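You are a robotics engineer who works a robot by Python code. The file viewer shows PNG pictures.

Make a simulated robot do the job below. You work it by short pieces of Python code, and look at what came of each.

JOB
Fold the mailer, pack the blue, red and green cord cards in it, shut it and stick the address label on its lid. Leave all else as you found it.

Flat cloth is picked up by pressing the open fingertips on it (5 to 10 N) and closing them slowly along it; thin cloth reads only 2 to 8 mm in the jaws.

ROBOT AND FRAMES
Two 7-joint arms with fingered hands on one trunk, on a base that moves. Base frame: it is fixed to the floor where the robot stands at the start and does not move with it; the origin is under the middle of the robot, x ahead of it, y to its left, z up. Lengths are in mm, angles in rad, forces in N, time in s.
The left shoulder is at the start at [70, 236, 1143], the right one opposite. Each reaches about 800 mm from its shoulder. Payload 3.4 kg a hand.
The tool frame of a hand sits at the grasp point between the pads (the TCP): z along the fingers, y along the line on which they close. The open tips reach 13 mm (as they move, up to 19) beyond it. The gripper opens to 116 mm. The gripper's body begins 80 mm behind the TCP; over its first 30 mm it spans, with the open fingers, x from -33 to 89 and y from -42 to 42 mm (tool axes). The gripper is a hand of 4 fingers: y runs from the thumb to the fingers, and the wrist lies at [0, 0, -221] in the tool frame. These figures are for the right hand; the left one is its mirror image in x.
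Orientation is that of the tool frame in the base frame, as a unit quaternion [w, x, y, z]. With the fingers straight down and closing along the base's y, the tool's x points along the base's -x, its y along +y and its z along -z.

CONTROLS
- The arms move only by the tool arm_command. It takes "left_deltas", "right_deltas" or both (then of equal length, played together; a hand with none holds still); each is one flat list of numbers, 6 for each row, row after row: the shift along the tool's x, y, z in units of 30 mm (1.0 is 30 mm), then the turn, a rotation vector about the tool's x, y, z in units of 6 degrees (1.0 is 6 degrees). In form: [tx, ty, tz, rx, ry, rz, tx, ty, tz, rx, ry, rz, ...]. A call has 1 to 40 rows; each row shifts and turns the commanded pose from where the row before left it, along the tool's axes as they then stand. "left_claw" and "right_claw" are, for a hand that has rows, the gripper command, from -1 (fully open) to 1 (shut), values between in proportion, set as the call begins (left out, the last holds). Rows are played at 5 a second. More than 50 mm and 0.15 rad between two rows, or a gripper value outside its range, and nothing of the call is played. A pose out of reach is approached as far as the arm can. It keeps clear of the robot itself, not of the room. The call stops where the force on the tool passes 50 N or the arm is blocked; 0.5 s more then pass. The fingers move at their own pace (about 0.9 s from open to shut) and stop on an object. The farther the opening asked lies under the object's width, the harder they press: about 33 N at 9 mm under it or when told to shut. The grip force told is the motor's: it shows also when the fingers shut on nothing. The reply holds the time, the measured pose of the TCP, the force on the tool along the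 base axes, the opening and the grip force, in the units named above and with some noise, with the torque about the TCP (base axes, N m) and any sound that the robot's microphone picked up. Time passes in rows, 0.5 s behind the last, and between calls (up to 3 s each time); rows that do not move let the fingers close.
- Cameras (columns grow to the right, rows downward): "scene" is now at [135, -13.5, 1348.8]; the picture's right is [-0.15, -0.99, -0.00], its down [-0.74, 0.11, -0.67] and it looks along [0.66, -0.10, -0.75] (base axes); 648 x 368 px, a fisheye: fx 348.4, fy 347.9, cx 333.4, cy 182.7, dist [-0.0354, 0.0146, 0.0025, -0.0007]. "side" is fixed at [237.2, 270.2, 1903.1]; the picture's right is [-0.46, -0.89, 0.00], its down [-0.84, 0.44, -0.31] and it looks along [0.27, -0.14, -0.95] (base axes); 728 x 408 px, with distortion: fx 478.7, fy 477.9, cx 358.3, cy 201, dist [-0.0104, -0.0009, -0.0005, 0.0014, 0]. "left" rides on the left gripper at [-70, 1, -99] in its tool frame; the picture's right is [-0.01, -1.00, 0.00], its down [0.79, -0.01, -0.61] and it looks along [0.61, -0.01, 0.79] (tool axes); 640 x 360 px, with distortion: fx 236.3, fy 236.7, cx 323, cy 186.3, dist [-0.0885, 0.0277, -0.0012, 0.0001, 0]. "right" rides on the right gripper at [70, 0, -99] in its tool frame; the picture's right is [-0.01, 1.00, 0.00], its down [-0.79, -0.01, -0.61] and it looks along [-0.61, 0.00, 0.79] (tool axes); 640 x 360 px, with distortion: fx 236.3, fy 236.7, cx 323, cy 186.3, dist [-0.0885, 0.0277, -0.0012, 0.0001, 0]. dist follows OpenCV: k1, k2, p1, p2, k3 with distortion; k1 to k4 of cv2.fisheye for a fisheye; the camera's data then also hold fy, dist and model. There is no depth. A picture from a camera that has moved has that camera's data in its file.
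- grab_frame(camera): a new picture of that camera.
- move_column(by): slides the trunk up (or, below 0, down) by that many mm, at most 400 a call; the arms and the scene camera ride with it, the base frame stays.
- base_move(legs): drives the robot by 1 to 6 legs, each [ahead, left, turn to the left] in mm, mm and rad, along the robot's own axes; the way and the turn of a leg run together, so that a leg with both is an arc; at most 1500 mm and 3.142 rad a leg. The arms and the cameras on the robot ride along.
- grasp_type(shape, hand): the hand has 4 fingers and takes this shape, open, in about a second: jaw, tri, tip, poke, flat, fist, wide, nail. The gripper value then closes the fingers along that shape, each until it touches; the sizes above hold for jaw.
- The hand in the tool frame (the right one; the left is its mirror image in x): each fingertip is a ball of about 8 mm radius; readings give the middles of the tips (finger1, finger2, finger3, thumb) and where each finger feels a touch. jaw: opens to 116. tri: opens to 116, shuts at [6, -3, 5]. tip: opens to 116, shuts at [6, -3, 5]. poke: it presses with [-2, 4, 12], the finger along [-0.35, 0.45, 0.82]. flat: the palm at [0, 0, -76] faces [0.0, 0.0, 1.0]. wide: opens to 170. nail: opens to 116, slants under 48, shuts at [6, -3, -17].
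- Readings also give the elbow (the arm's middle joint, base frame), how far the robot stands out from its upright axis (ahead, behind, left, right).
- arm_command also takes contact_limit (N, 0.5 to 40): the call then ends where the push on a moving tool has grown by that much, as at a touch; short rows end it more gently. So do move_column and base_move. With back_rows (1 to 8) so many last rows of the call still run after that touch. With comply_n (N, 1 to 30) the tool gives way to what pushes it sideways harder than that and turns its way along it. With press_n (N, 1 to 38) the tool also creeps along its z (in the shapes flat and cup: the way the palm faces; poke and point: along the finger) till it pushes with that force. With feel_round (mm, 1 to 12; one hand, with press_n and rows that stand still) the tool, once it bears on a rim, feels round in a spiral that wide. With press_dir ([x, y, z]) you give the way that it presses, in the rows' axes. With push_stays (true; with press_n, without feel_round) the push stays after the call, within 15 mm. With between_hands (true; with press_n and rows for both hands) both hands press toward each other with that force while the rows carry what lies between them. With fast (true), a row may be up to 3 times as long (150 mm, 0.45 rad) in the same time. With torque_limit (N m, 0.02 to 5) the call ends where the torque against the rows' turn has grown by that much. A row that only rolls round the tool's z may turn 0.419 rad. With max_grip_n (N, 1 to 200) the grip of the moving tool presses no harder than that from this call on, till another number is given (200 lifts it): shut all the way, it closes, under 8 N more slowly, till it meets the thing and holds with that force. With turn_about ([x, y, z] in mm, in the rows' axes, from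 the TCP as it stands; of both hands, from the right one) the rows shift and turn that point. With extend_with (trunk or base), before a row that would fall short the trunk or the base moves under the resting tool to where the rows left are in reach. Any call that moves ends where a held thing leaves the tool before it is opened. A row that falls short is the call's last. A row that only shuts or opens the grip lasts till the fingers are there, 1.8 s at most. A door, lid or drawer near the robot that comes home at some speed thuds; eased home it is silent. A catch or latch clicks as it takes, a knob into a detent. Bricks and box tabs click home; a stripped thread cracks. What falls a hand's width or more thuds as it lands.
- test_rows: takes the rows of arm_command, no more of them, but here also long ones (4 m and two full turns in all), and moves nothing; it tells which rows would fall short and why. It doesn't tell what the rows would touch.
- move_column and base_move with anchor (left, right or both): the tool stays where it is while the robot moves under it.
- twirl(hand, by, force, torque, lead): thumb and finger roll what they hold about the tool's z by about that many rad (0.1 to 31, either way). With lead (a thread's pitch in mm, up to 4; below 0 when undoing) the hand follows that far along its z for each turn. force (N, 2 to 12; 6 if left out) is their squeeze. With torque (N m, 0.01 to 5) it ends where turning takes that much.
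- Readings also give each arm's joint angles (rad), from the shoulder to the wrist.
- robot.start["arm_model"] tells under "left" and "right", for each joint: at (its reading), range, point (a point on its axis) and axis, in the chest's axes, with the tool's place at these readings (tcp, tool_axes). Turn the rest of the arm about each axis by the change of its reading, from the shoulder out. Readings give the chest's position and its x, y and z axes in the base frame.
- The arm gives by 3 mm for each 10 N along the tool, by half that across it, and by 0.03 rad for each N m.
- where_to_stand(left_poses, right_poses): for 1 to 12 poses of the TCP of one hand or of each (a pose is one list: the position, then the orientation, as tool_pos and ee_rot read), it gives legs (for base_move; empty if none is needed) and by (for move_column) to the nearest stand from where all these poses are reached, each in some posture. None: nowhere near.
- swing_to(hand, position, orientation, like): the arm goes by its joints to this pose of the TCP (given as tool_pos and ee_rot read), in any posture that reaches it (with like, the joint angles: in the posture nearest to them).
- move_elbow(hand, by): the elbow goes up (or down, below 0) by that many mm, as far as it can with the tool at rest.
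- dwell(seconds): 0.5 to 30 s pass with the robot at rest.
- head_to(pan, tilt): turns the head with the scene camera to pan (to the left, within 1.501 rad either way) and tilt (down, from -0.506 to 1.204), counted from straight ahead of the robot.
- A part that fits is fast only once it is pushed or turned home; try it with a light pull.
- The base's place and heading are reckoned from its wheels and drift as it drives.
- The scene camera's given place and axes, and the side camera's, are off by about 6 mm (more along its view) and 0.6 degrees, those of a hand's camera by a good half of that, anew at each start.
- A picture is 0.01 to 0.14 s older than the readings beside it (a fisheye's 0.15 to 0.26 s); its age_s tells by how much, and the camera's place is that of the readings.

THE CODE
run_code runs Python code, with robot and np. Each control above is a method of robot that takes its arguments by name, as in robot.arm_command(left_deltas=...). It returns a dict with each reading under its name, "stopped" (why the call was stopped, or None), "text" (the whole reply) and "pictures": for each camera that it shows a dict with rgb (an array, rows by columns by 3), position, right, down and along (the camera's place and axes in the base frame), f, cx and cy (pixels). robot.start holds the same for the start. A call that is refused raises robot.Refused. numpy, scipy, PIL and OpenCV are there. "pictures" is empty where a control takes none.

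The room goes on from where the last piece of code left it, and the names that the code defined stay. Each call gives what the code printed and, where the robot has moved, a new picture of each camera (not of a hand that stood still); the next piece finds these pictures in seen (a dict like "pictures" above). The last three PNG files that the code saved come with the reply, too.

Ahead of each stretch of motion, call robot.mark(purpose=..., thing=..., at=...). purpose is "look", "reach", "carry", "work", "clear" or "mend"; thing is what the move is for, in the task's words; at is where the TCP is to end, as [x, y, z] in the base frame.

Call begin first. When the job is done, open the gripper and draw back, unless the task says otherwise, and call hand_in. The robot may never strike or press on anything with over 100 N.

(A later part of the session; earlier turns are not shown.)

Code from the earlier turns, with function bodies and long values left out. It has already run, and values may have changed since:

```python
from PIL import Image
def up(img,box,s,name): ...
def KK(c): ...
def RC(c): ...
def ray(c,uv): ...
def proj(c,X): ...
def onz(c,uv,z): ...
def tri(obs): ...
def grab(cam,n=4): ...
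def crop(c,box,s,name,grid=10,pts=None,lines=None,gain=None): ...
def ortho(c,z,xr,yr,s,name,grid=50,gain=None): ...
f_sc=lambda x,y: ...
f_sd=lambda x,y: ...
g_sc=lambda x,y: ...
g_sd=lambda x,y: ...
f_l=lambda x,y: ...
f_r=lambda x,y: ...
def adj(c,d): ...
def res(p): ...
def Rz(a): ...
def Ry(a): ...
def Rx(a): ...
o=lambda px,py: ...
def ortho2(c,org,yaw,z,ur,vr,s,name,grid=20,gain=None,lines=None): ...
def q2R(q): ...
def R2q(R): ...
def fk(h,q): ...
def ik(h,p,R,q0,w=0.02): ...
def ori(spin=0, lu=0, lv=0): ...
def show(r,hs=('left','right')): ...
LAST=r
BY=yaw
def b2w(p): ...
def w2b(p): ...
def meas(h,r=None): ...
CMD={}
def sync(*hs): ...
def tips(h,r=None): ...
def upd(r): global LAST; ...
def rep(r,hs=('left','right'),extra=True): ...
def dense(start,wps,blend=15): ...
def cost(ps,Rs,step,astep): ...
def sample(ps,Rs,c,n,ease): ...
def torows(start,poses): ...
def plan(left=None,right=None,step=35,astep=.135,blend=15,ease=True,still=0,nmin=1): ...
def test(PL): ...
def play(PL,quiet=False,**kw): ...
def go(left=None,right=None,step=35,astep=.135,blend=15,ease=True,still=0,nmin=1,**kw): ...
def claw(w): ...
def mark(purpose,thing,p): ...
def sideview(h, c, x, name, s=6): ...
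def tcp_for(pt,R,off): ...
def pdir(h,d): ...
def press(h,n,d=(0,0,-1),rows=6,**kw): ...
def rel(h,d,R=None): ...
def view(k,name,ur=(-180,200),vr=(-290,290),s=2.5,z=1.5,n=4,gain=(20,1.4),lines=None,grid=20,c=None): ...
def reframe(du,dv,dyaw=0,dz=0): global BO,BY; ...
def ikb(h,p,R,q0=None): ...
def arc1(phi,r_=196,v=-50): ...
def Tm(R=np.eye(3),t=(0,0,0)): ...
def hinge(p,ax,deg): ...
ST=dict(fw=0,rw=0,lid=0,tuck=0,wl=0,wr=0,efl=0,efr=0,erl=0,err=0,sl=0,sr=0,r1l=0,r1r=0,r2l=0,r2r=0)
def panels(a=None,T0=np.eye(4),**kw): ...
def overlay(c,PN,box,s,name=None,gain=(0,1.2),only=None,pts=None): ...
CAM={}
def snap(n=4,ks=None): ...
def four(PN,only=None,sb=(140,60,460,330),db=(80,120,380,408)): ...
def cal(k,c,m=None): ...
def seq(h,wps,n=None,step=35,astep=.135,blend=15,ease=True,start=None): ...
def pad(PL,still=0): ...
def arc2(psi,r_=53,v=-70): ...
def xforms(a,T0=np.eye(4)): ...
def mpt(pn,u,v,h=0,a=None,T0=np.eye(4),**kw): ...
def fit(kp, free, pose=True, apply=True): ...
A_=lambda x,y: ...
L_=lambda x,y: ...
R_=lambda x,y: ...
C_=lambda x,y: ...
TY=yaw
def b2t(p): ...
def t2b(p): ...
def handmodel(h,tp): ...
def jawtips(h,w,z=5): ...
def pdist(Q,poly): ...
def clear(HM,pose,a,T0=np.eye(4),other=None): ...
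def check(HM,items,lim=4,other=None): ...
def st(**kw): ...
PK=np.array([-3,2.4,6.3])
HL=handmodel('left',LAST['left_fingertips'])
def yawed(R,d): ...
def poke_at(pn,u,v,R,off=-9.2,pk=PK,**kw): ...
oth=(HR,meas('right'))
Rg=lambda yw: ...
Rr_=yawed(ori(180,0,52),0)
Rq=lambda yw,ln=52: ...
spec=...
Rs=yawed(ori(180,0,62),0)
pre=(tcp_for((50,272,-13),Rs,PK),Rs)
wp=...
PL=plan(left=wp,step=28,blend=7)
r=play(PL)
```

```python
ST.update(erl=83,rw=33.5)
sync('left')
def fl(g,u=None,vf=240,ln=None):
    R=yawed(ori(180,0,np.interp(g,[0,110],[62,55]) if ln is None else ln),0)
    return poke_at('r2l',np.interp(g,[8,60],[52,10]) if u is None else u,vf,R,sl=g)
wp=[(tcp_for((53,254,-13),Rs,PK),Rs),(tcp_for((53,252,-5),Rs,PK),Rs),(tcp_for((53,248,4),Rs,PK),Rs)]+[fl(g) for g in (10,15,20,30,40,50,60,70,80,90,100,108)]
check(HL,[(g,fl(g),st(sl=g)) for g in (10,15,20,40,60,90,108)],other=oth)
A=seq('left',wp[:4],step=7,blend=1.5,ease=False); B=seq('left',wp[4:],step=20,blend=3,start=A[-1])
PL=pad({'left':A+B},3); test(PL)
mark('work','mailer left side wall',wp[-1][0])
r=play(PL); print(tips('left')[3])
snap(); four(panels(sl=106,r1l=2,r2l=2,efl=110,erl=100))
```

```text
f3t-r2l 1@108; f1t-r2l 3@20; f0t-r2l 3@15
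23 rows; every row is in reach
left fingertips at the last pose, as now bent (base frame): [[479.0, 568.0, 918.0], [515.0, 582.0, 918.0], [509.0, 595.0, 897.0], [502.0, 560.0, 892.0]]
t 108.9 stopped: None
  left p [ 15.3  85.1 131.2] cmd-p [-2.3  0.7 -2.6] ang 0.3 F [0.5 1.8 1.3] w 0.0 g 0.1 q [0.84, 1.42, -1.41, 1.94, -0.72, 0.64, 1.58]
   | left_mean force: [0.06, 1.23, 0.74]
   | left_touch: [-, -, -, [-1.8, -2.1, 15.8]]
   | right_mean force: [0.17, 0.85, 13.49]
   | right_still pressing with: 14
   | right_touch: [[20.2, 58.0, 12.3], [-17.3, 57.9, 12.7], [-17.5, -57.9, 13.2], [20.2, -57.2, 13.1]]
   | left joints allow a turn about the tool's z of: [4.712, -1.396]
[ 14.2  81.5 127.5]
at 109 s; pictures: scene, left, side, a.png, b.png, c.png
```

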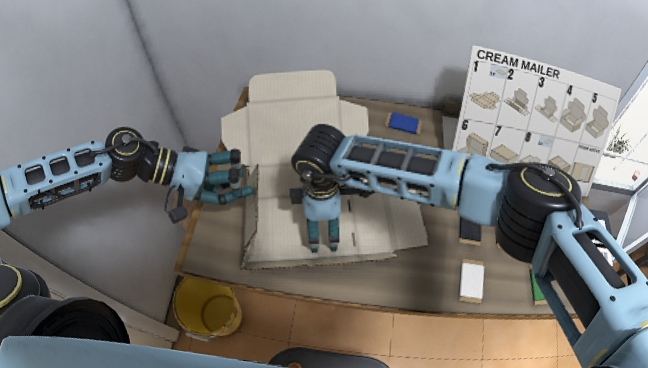

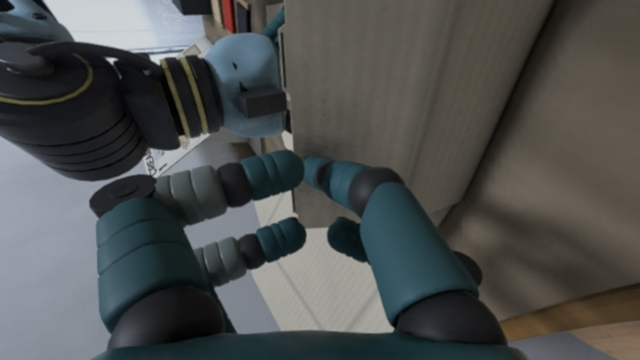

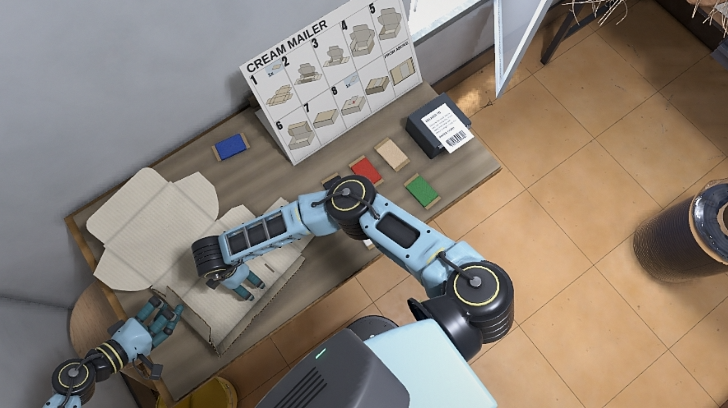

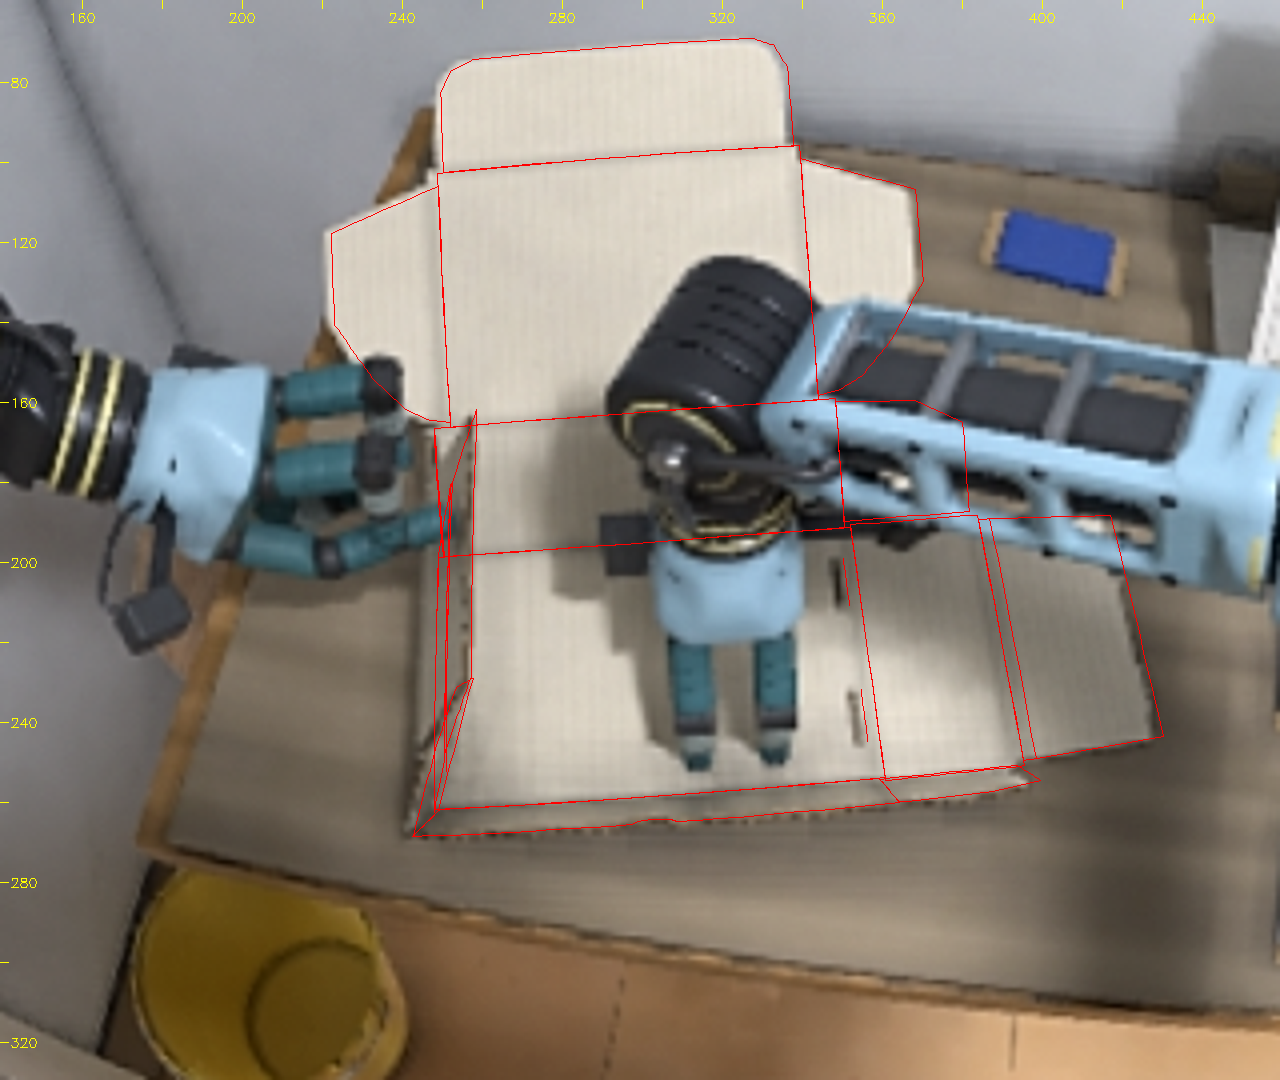

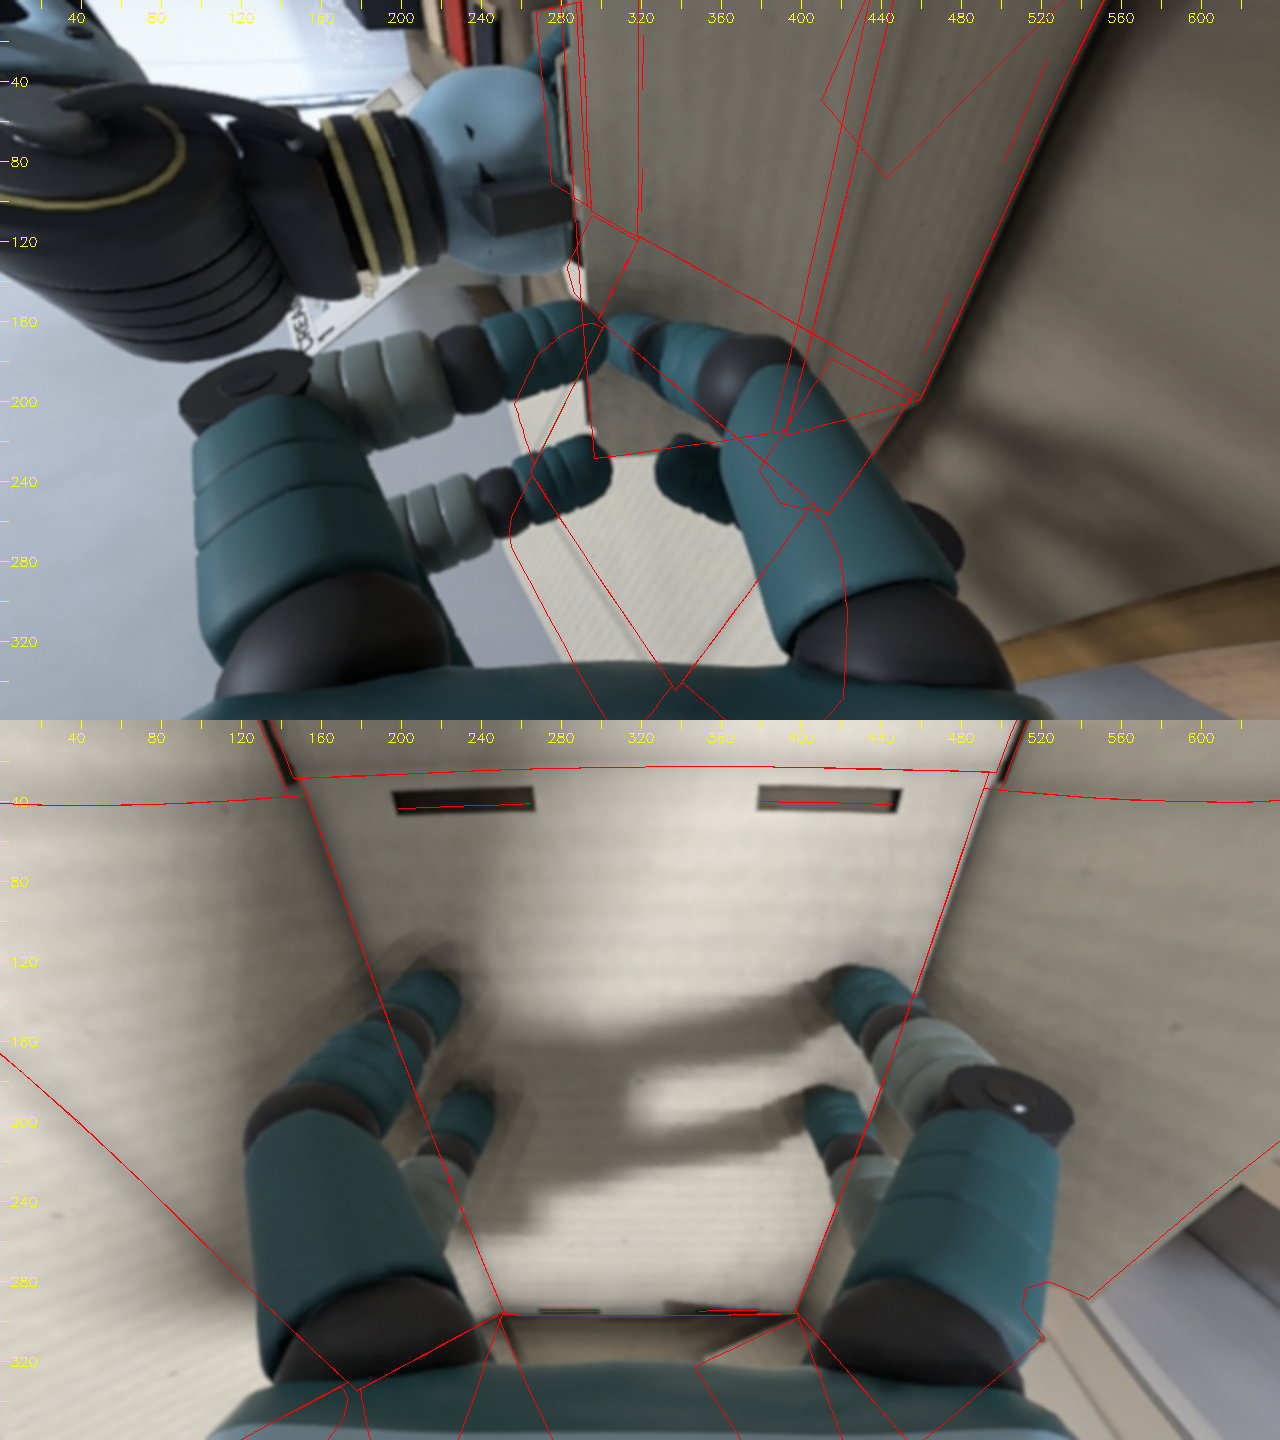

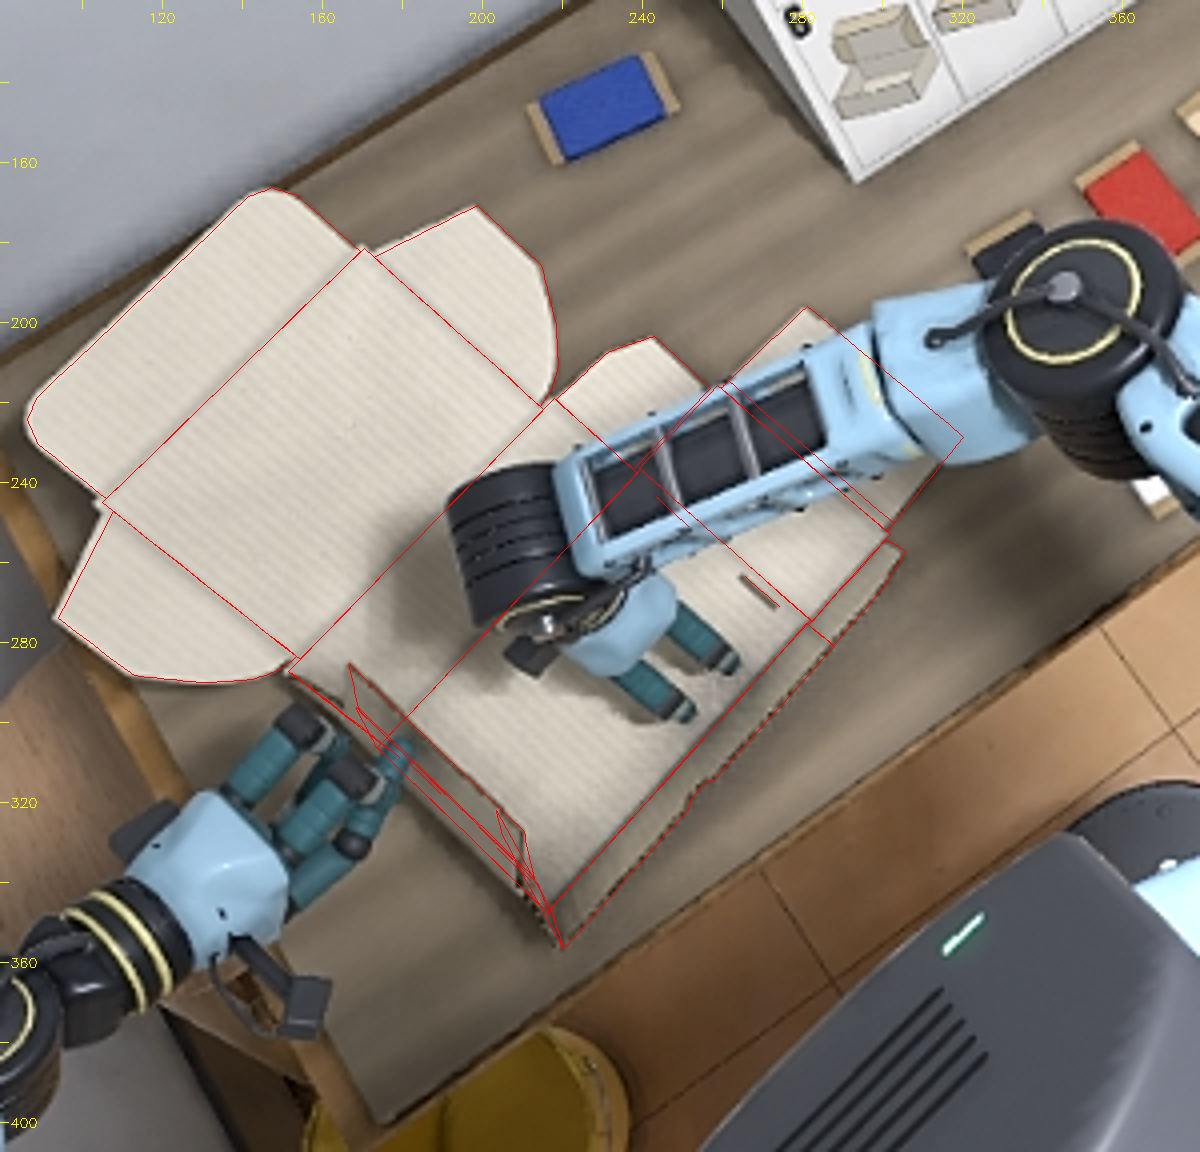

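```python
a=crop(CAM['scene'],(225,150,285,280),8,None,grid=10,gain=(20,1.3)); b=crop(CAM['side'],(140,260,240,390),8,None,grid=10,gain=(20,1.3))
Image.fromarray(np.hstack([a,b])).save('a.png')
overlay(CAM['left'],panels(sl=96,r1l=13,r2l=13,efl=100,erl=95),(200,0,640,300),3,'b.png',gain=(0,1.6),only=['sl','r1l','r2l','erl','efl'])
crop(CAM['right'],(200,260,450,345),5,'c.png',gain=(0,1.3));
```

```text
at 109 s; pictures: a.png, b.png, c.png
```

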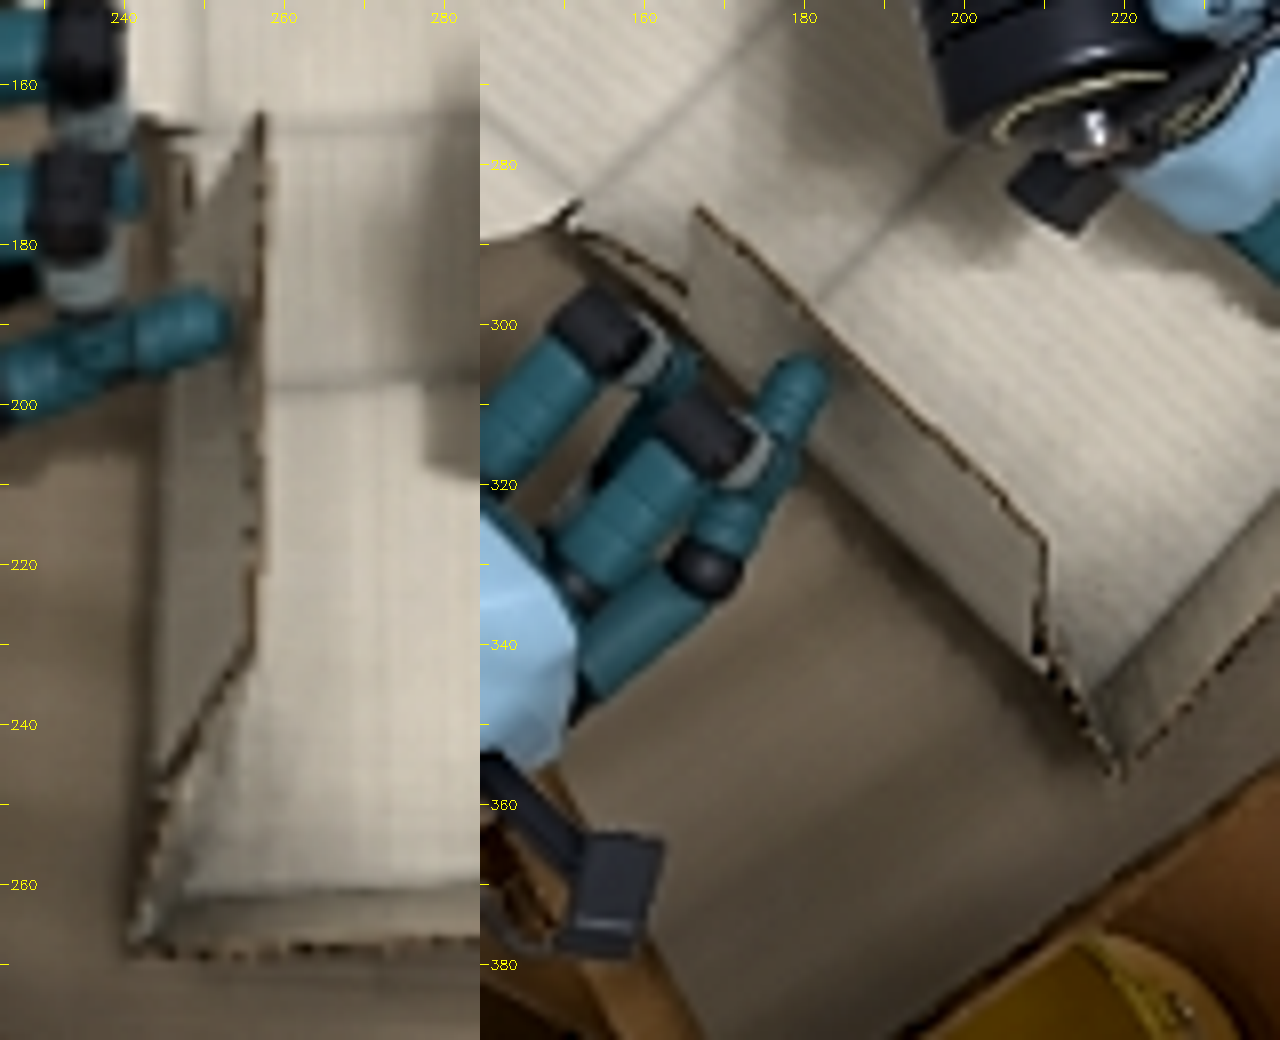

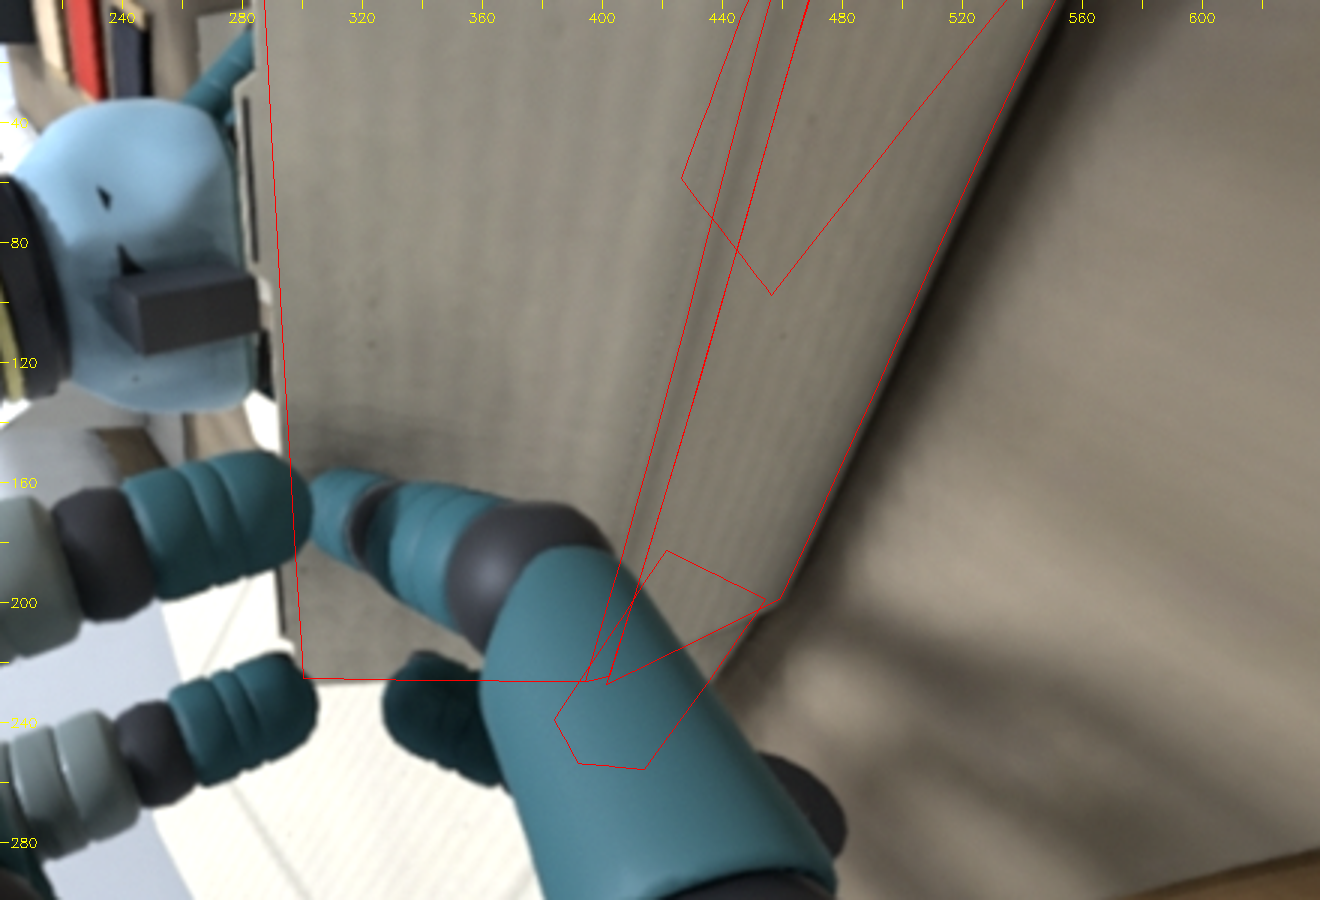

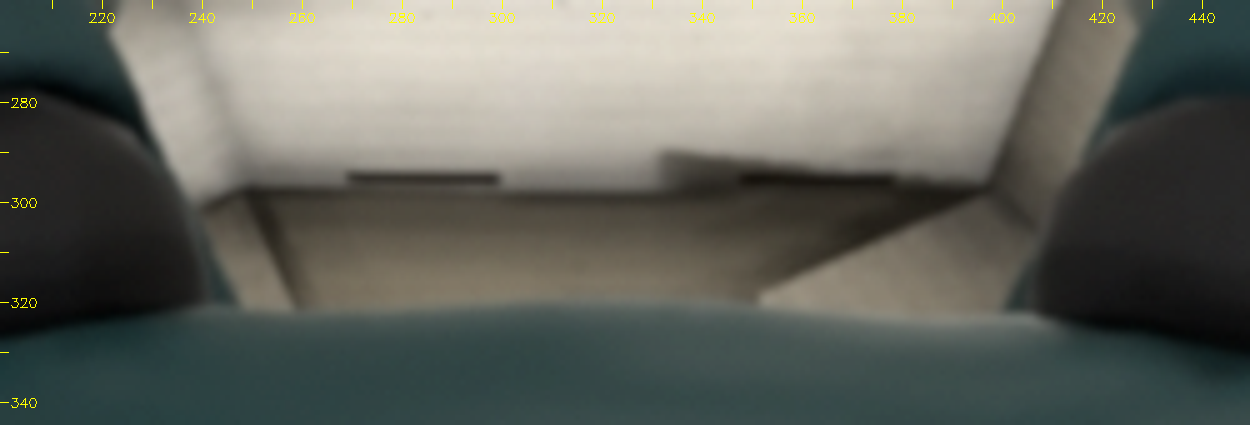

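```python
PKR=np.array([3,2.4,6.3]); HRP=handmodel('right',[[19.3,12.2,-17],[-19,11.8,-18],[-19.6,-12,-17.2],[3,2.4,6.3]])
def widetips(h,w): return jawtips(h,w,-14)
HRW=handmodel('right',widetips('right',170))
q=np.array(LAST['right_joint angles'])
RR=lambda yw,ln:yawed(ori(0,0,-ln),-yw)
def chain(h,poses,q,n=6):
    ch=w2b(LAST['chest position']); Rc=Rz(BY).T@np.array(LAST['chest axes']).T; cur=None
    for lab,(p,R) in poses:
        for p_,R_m in ([(p,R)] if cur is None else seq(h,[(p,R)],n=n,blend=0,ease=False,start=cur)):
            q,e,ea,el,mg=ik(h,Rc.T@(np.array(p_,float)-ch),Rc.T@R_m,q,w=.3)
        cur=(np.array(p,float),R); print(lab,np.round(q,2).tolist(),'err',round(e,1),round(ea,1),'elbow',Rc@el+ch,'margin',round(mg,2))
    return q
Rw=lambda yw,p=20:yawed(ori(-90,0,-(90-p)),yw)
poses=[('now',meas('right')),('up',((0,-100,120),ori(45,0,-20))),('fe0',poke_at('efr',-118,-158,RR(15,45),pk=PKR,efr=0)),('fe165',poke_at('efr',-118,-158,RR(-8,45),pk=PKR,efr=165)),('re0',poke_at('err',119,-163,RR(0,52),pk=PKR,err=0)),('re165',poke_at('err',98,-158,RR(10,38),pk=PKR,err=165)),('out',((60,-190,90),Rw(-10,40))),('w0',((85,-100,34),Rw(-10))),('w1',((0,-88,34),Rw(0)))]
chain('right',poses,q);
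```

```text
now [1.13, -0.04, -1.72, 1.15, -1.93, 1.28, 1.02] err 0.0 0.0 elbow [-171.6 -276.5  329.9] margin 0.36
up [1.17, 0.43, -1.46, 1.61, -1.71, 1.25, 1.66] err 0.0 0.0 elbow [-205.8 -399.5  351.8] margin 0.75
fe0 [0.68, 0.99, -1.38, 1.92, -1.54, 0.63, 2.14] err 0.0 0.0 elbow [-360.5 -489.8  318.5] margin 0.6
fe165 [0.84, 0.57, -1.41, 1.62, -1.45, 0.95, 1.94] err 0.0 0.0 elbow [-267.6 -420.7  289.8] margin 0.89
re0 [1.03, 0.02, -1.17, 0.2, -1.13, 1.25, 1.17] err 17.7 5.4 elbow [-179.7 -293.1  317.9] margin 0.17
re165 [1.02, 0.19, -1.44, 0.98, -1.42, 0.9, 2.02] err 0.0 0.0 elbow [-196.1 -336.   309. ] margin 0.59
out [1.42, 0.55, -2.08, 1.2, -0.34, 0.79, 2.95] err 0.0 0.0 elbow [-213.7 -431.3  399. ] margin 0.05
w0 [1.0, 0.05, -1.94, 0.33, 0.05, 1.16, 2.55] err 0.4 0.1 elbow [-196.1 -296.2  292.6] margin 0.29
w1 [1.08, 0.34, -1.98, 0.94, -0.05, 0.98, 2.49] err 0.0 0.0 elbow [-212.5 -376.3  313.2] margin 0.51
at 109 s; pictures: none, as the robot has not moved
```

```python
sync('left'); sync('right'); CMD['right']=(CMD['right'][0]-[0,0,4.],CMD['right'][1])
L=seq('left',[fl(90,10,ln=55),fl(70,10,ln=52),(fl(60,10,ln=50)[0]+[0,5,22],ori(180,0,45)),((0,150,185),ori(180,0,25)),((-8,60,190),ori(180,0,3)),((-8,35,150),ori(180))],n=18,blend=10)
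Rr=seq('right',[((0,-48,90),ori(90)),((-40,-110,160),ori(50,0,-15)),((-110,-185,175),RR(15,45))],n=18,blend=12)
PL=pad({'left':L,'right':Rr}); test(PL)
HRJ=handmodel('right',LAST['right_fingertips'])
print(min(min(d for k,d in clear(HL,a,st(sl=50,r1l=12,r2l=12),other=(HRJ,b)).items() if k[1]=='hand') for a,b in zip(PL['left'],PL['right'])))
check(HRJ,[(i,p,st()) for i,p in enumerate(PL['right'][2:])])
mark('reach','mailer base and right ears',(-8,35,20))
r=play(PL)
r=upd(robot.grasp_type(shape='nail',hand='left')); r=upd(robot.grasp_type(shape='poke',hand='right')); print(r['right_fingertips'])
r=upd(robot.move_column(by=-70)); sync('left','right'); rep(r)
snap(); four(panels(sl=52,r1l=10,r2l=10))
```

```text
18 rows; every row is in reach
left fingertips at the last pose, as now bent (base frame): [[485.0, 492.0, 935.0], [521.0, 505.0, 935.0], [511.0, 529.0, 935.0], [497.0, 510.0, 908.0]]
right fingertips at the last pose, as now bent (base frame): [[462.0, 304.0, 971.0], [500.0, 308.0, 971.0], [509.0, 234.0, 896.0], [471.0, 228.0, 896.0]]
66.84894375418209
  
t 113.8 stopped: None
  left p [ -7.4  35.1 150.7] cmd-p [-0.6 -0.1 -0.7] ang 0.4 F [ 0.4 -0.5  0.1] w 0.0 g 0.0 q [1.1, 0.83, -1.31, 2.07, -1.89, 1.63, 3.0]
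  right p [-110.4 -186.7  174.4] cmd-p [0.4 1.7 0.6] ang 0.1 F [-0.3  0.3 -0.1] w 94.6 g 0.1 q [0.82, 1.24, -1.2, 2.25, -1.44, 0.82, 2.34]
   | left joints allow a turn about the tool's z of: [5.934, 0.0]
   | right joints allow a turn about the tool's z of: [0.698, -5.236]
[[19.1, 12.2, -17.5], [-18.3, 10.6, -17.2], [-19.0, -11.2, -18.8], [1.7, 2.3, 5.8]]
t 117.8 stopped: None
  left p [-6.9 34.2 82.1] cmd-p [0. 0. 0.] ang 0.0 F [ 0.2 -0.6 -0.4] w 115.0 g 0.1 q [1.11, 0.83, -1.32, 2.07, -1.89, 1.62, 3.01]
  right p [-110.1 -185.5  103.2] cmd-p [0. 0. 0.] ang 0.0 F [0.  0.3 0. ] w 0.0 g 0.2 q [0.83, 1.24, -1.22, 2.26, -1.44, 0.81, 2.34]
at 118 s; pictures: scene, right, left, side, a.png, b.png, c.png
```

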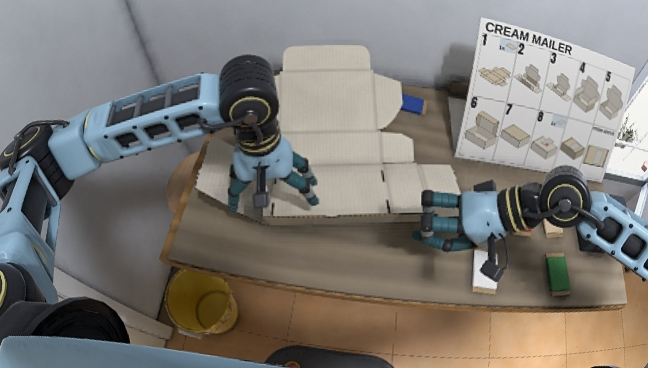

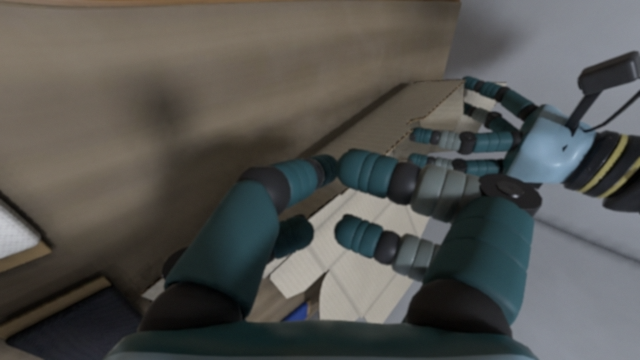

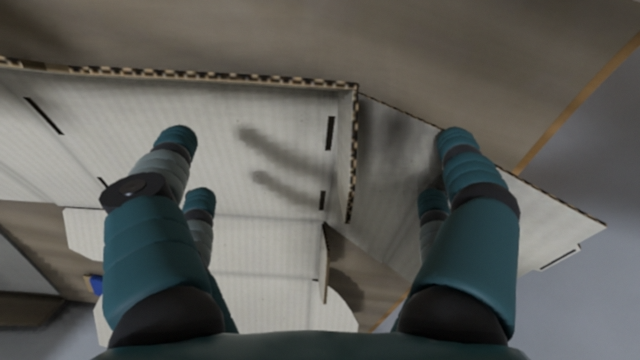

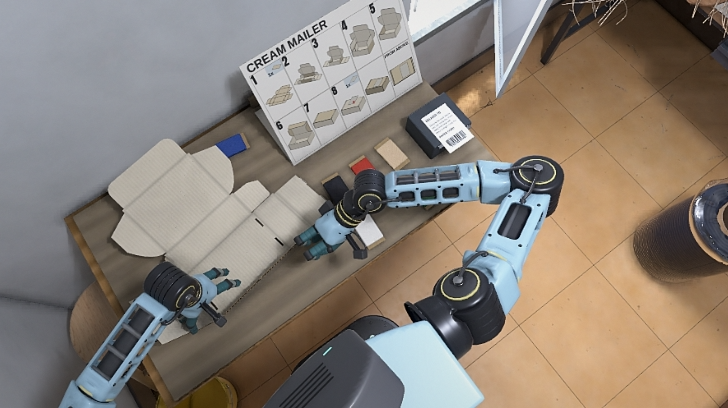

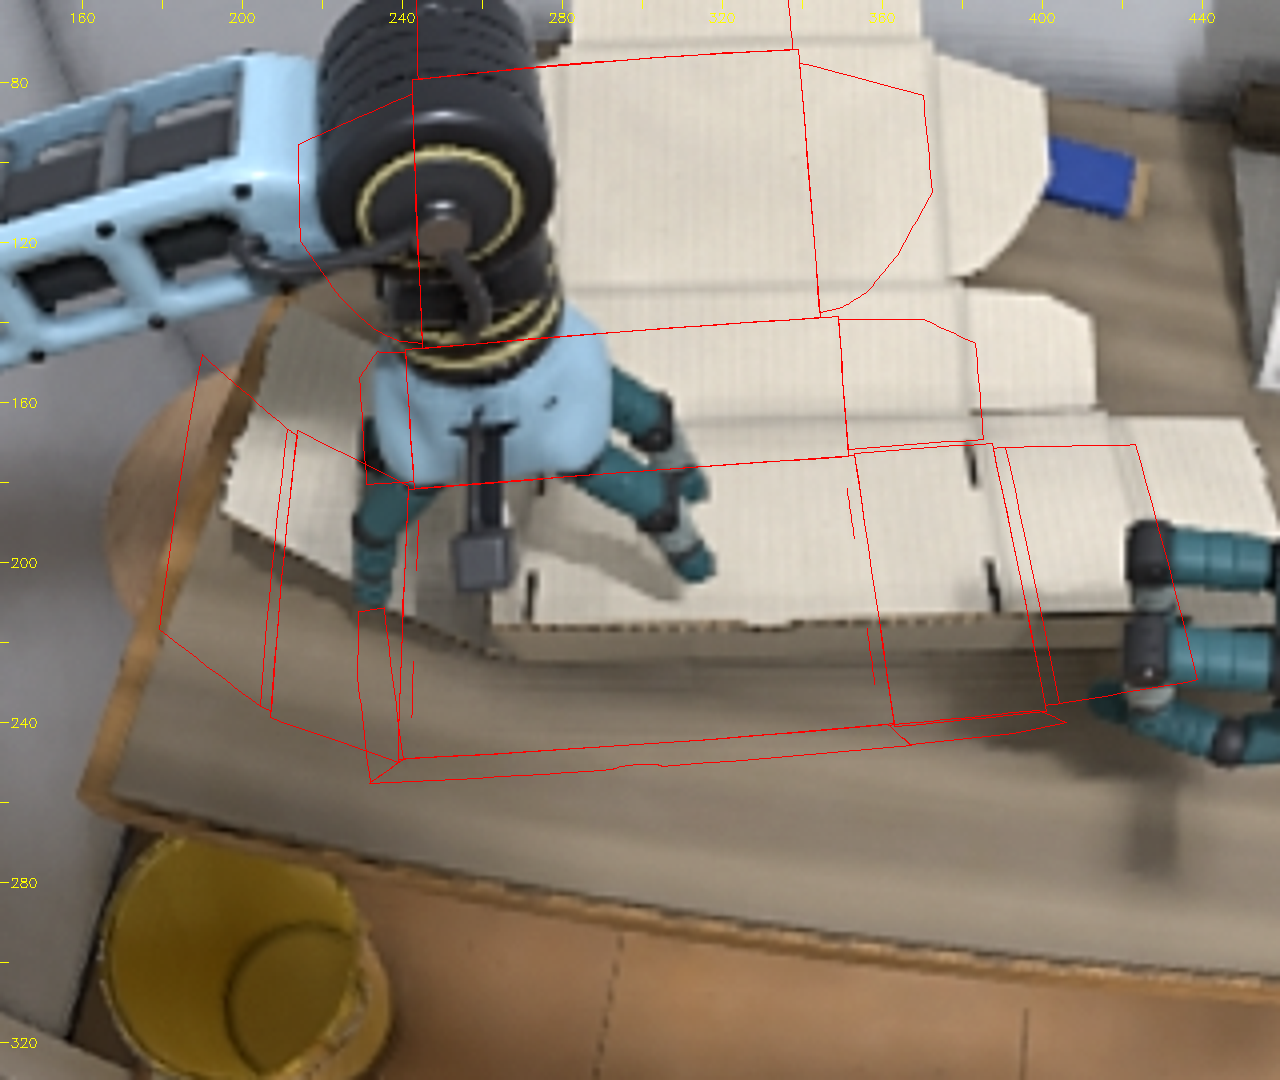

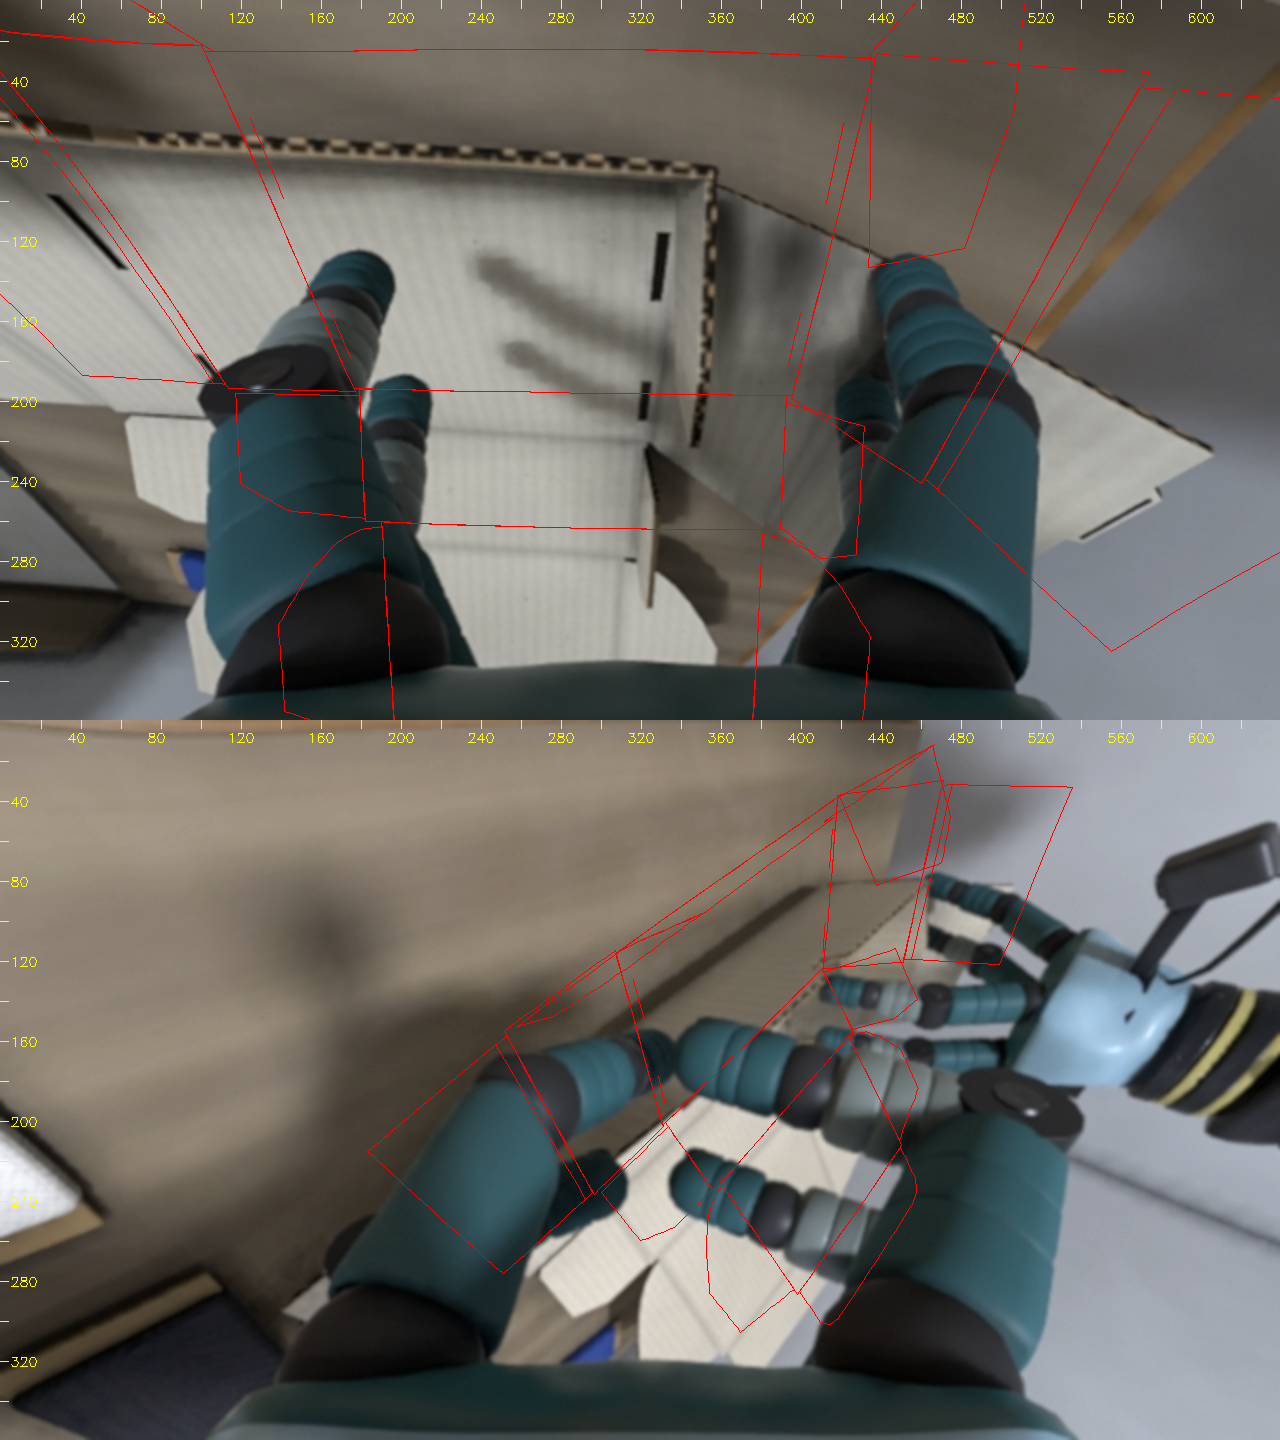

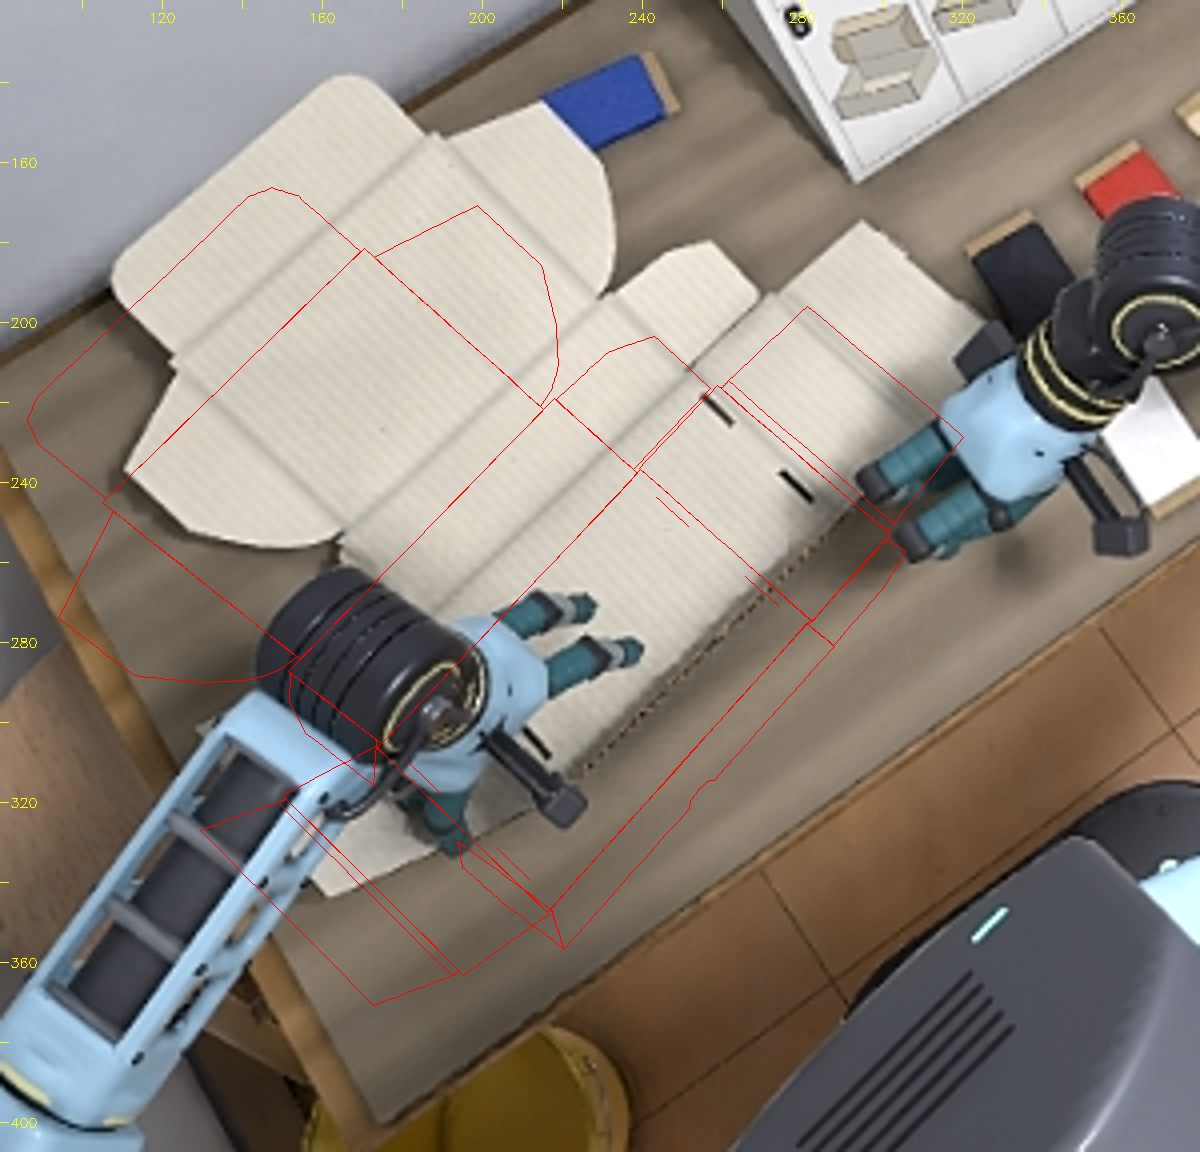

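```python
ST.update(fw=78,sl=45,r1l=5,r2l=5,efl=88,erl=85)
reframe(35,-62,-4)
kp=[(*C_(717,410),'base',38,-104.3),(*C_(797,487),'base',-38,-104.3),(*C_(537,742),'base',-38,104.3),(*C_(862,220),'r2r',66,-254.5),(*C_(541,101),'wr',252,-160),(*C_(124,470),'wl',252,160),(*C_(711,240),'err',123,-175.5),(*C_(329,896),'r2l',-66,254.5),
(*L_(660,266),'base',-38,104.3),(*L_(644,401),'base',38,104.3),(*L_(88,231),'base',-38,-104.3),(*L_(1213,449),'r2l',-66,254.5),(*L_(712,172),'fw',-140.5,107.5),(*L_(696,445),'efl',-123,175.5),(*L_(651,607),'erl',123,175.5),
(*A_(972,465),'base',38,-104.3),(*A_(993,585),'base',-38,-104.3),(*A_(531,594),'base',-38,104.3),(*A_(1243,420),'r2r',66,-254.5),(*A_(1046,90),'wr',252,-160),(*A_(221,510),'r2l',-66,254.5),(*A_(492,628),'fw',-140.5,107.5),(*A_(1094,318),'err',123,-175.5)]
fit(kp,['fw','rw','sl','r1l','r2l','efl','erl'])
print('box in table',b2t((0,0,0)),np.degrees(BY-TY)); print(CMD['left'][0],CMD['right'][0])
four(panels(),sb=(160,30,500,300),db=(80,110,380,398))
```

```text
pose [-1.9  0.9 -0.5] {'fw': 74.0, 'rw': 22.5, 'sl': 50.9, 'r1l': 0.1, 'r2l': -0.0, 'efl': 85.6, 'erl': 88.0} res [ 0.3  1.2  0.6  0.1  1.1  2.9  0.9  6.4  2.6  2.6 27.8 13.8  1.8  8.5  4.5  0.8  2.9  1.9  1.   0.3  8.1  2.4  1.5]
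box in table [ 25.5 -17.5   0. ] 9.2467213629944
[-47.4  91.8  82.1] [-133.1 -135.3  103.2]
at 118 s; pictures: a.png, b.png, c.png
```

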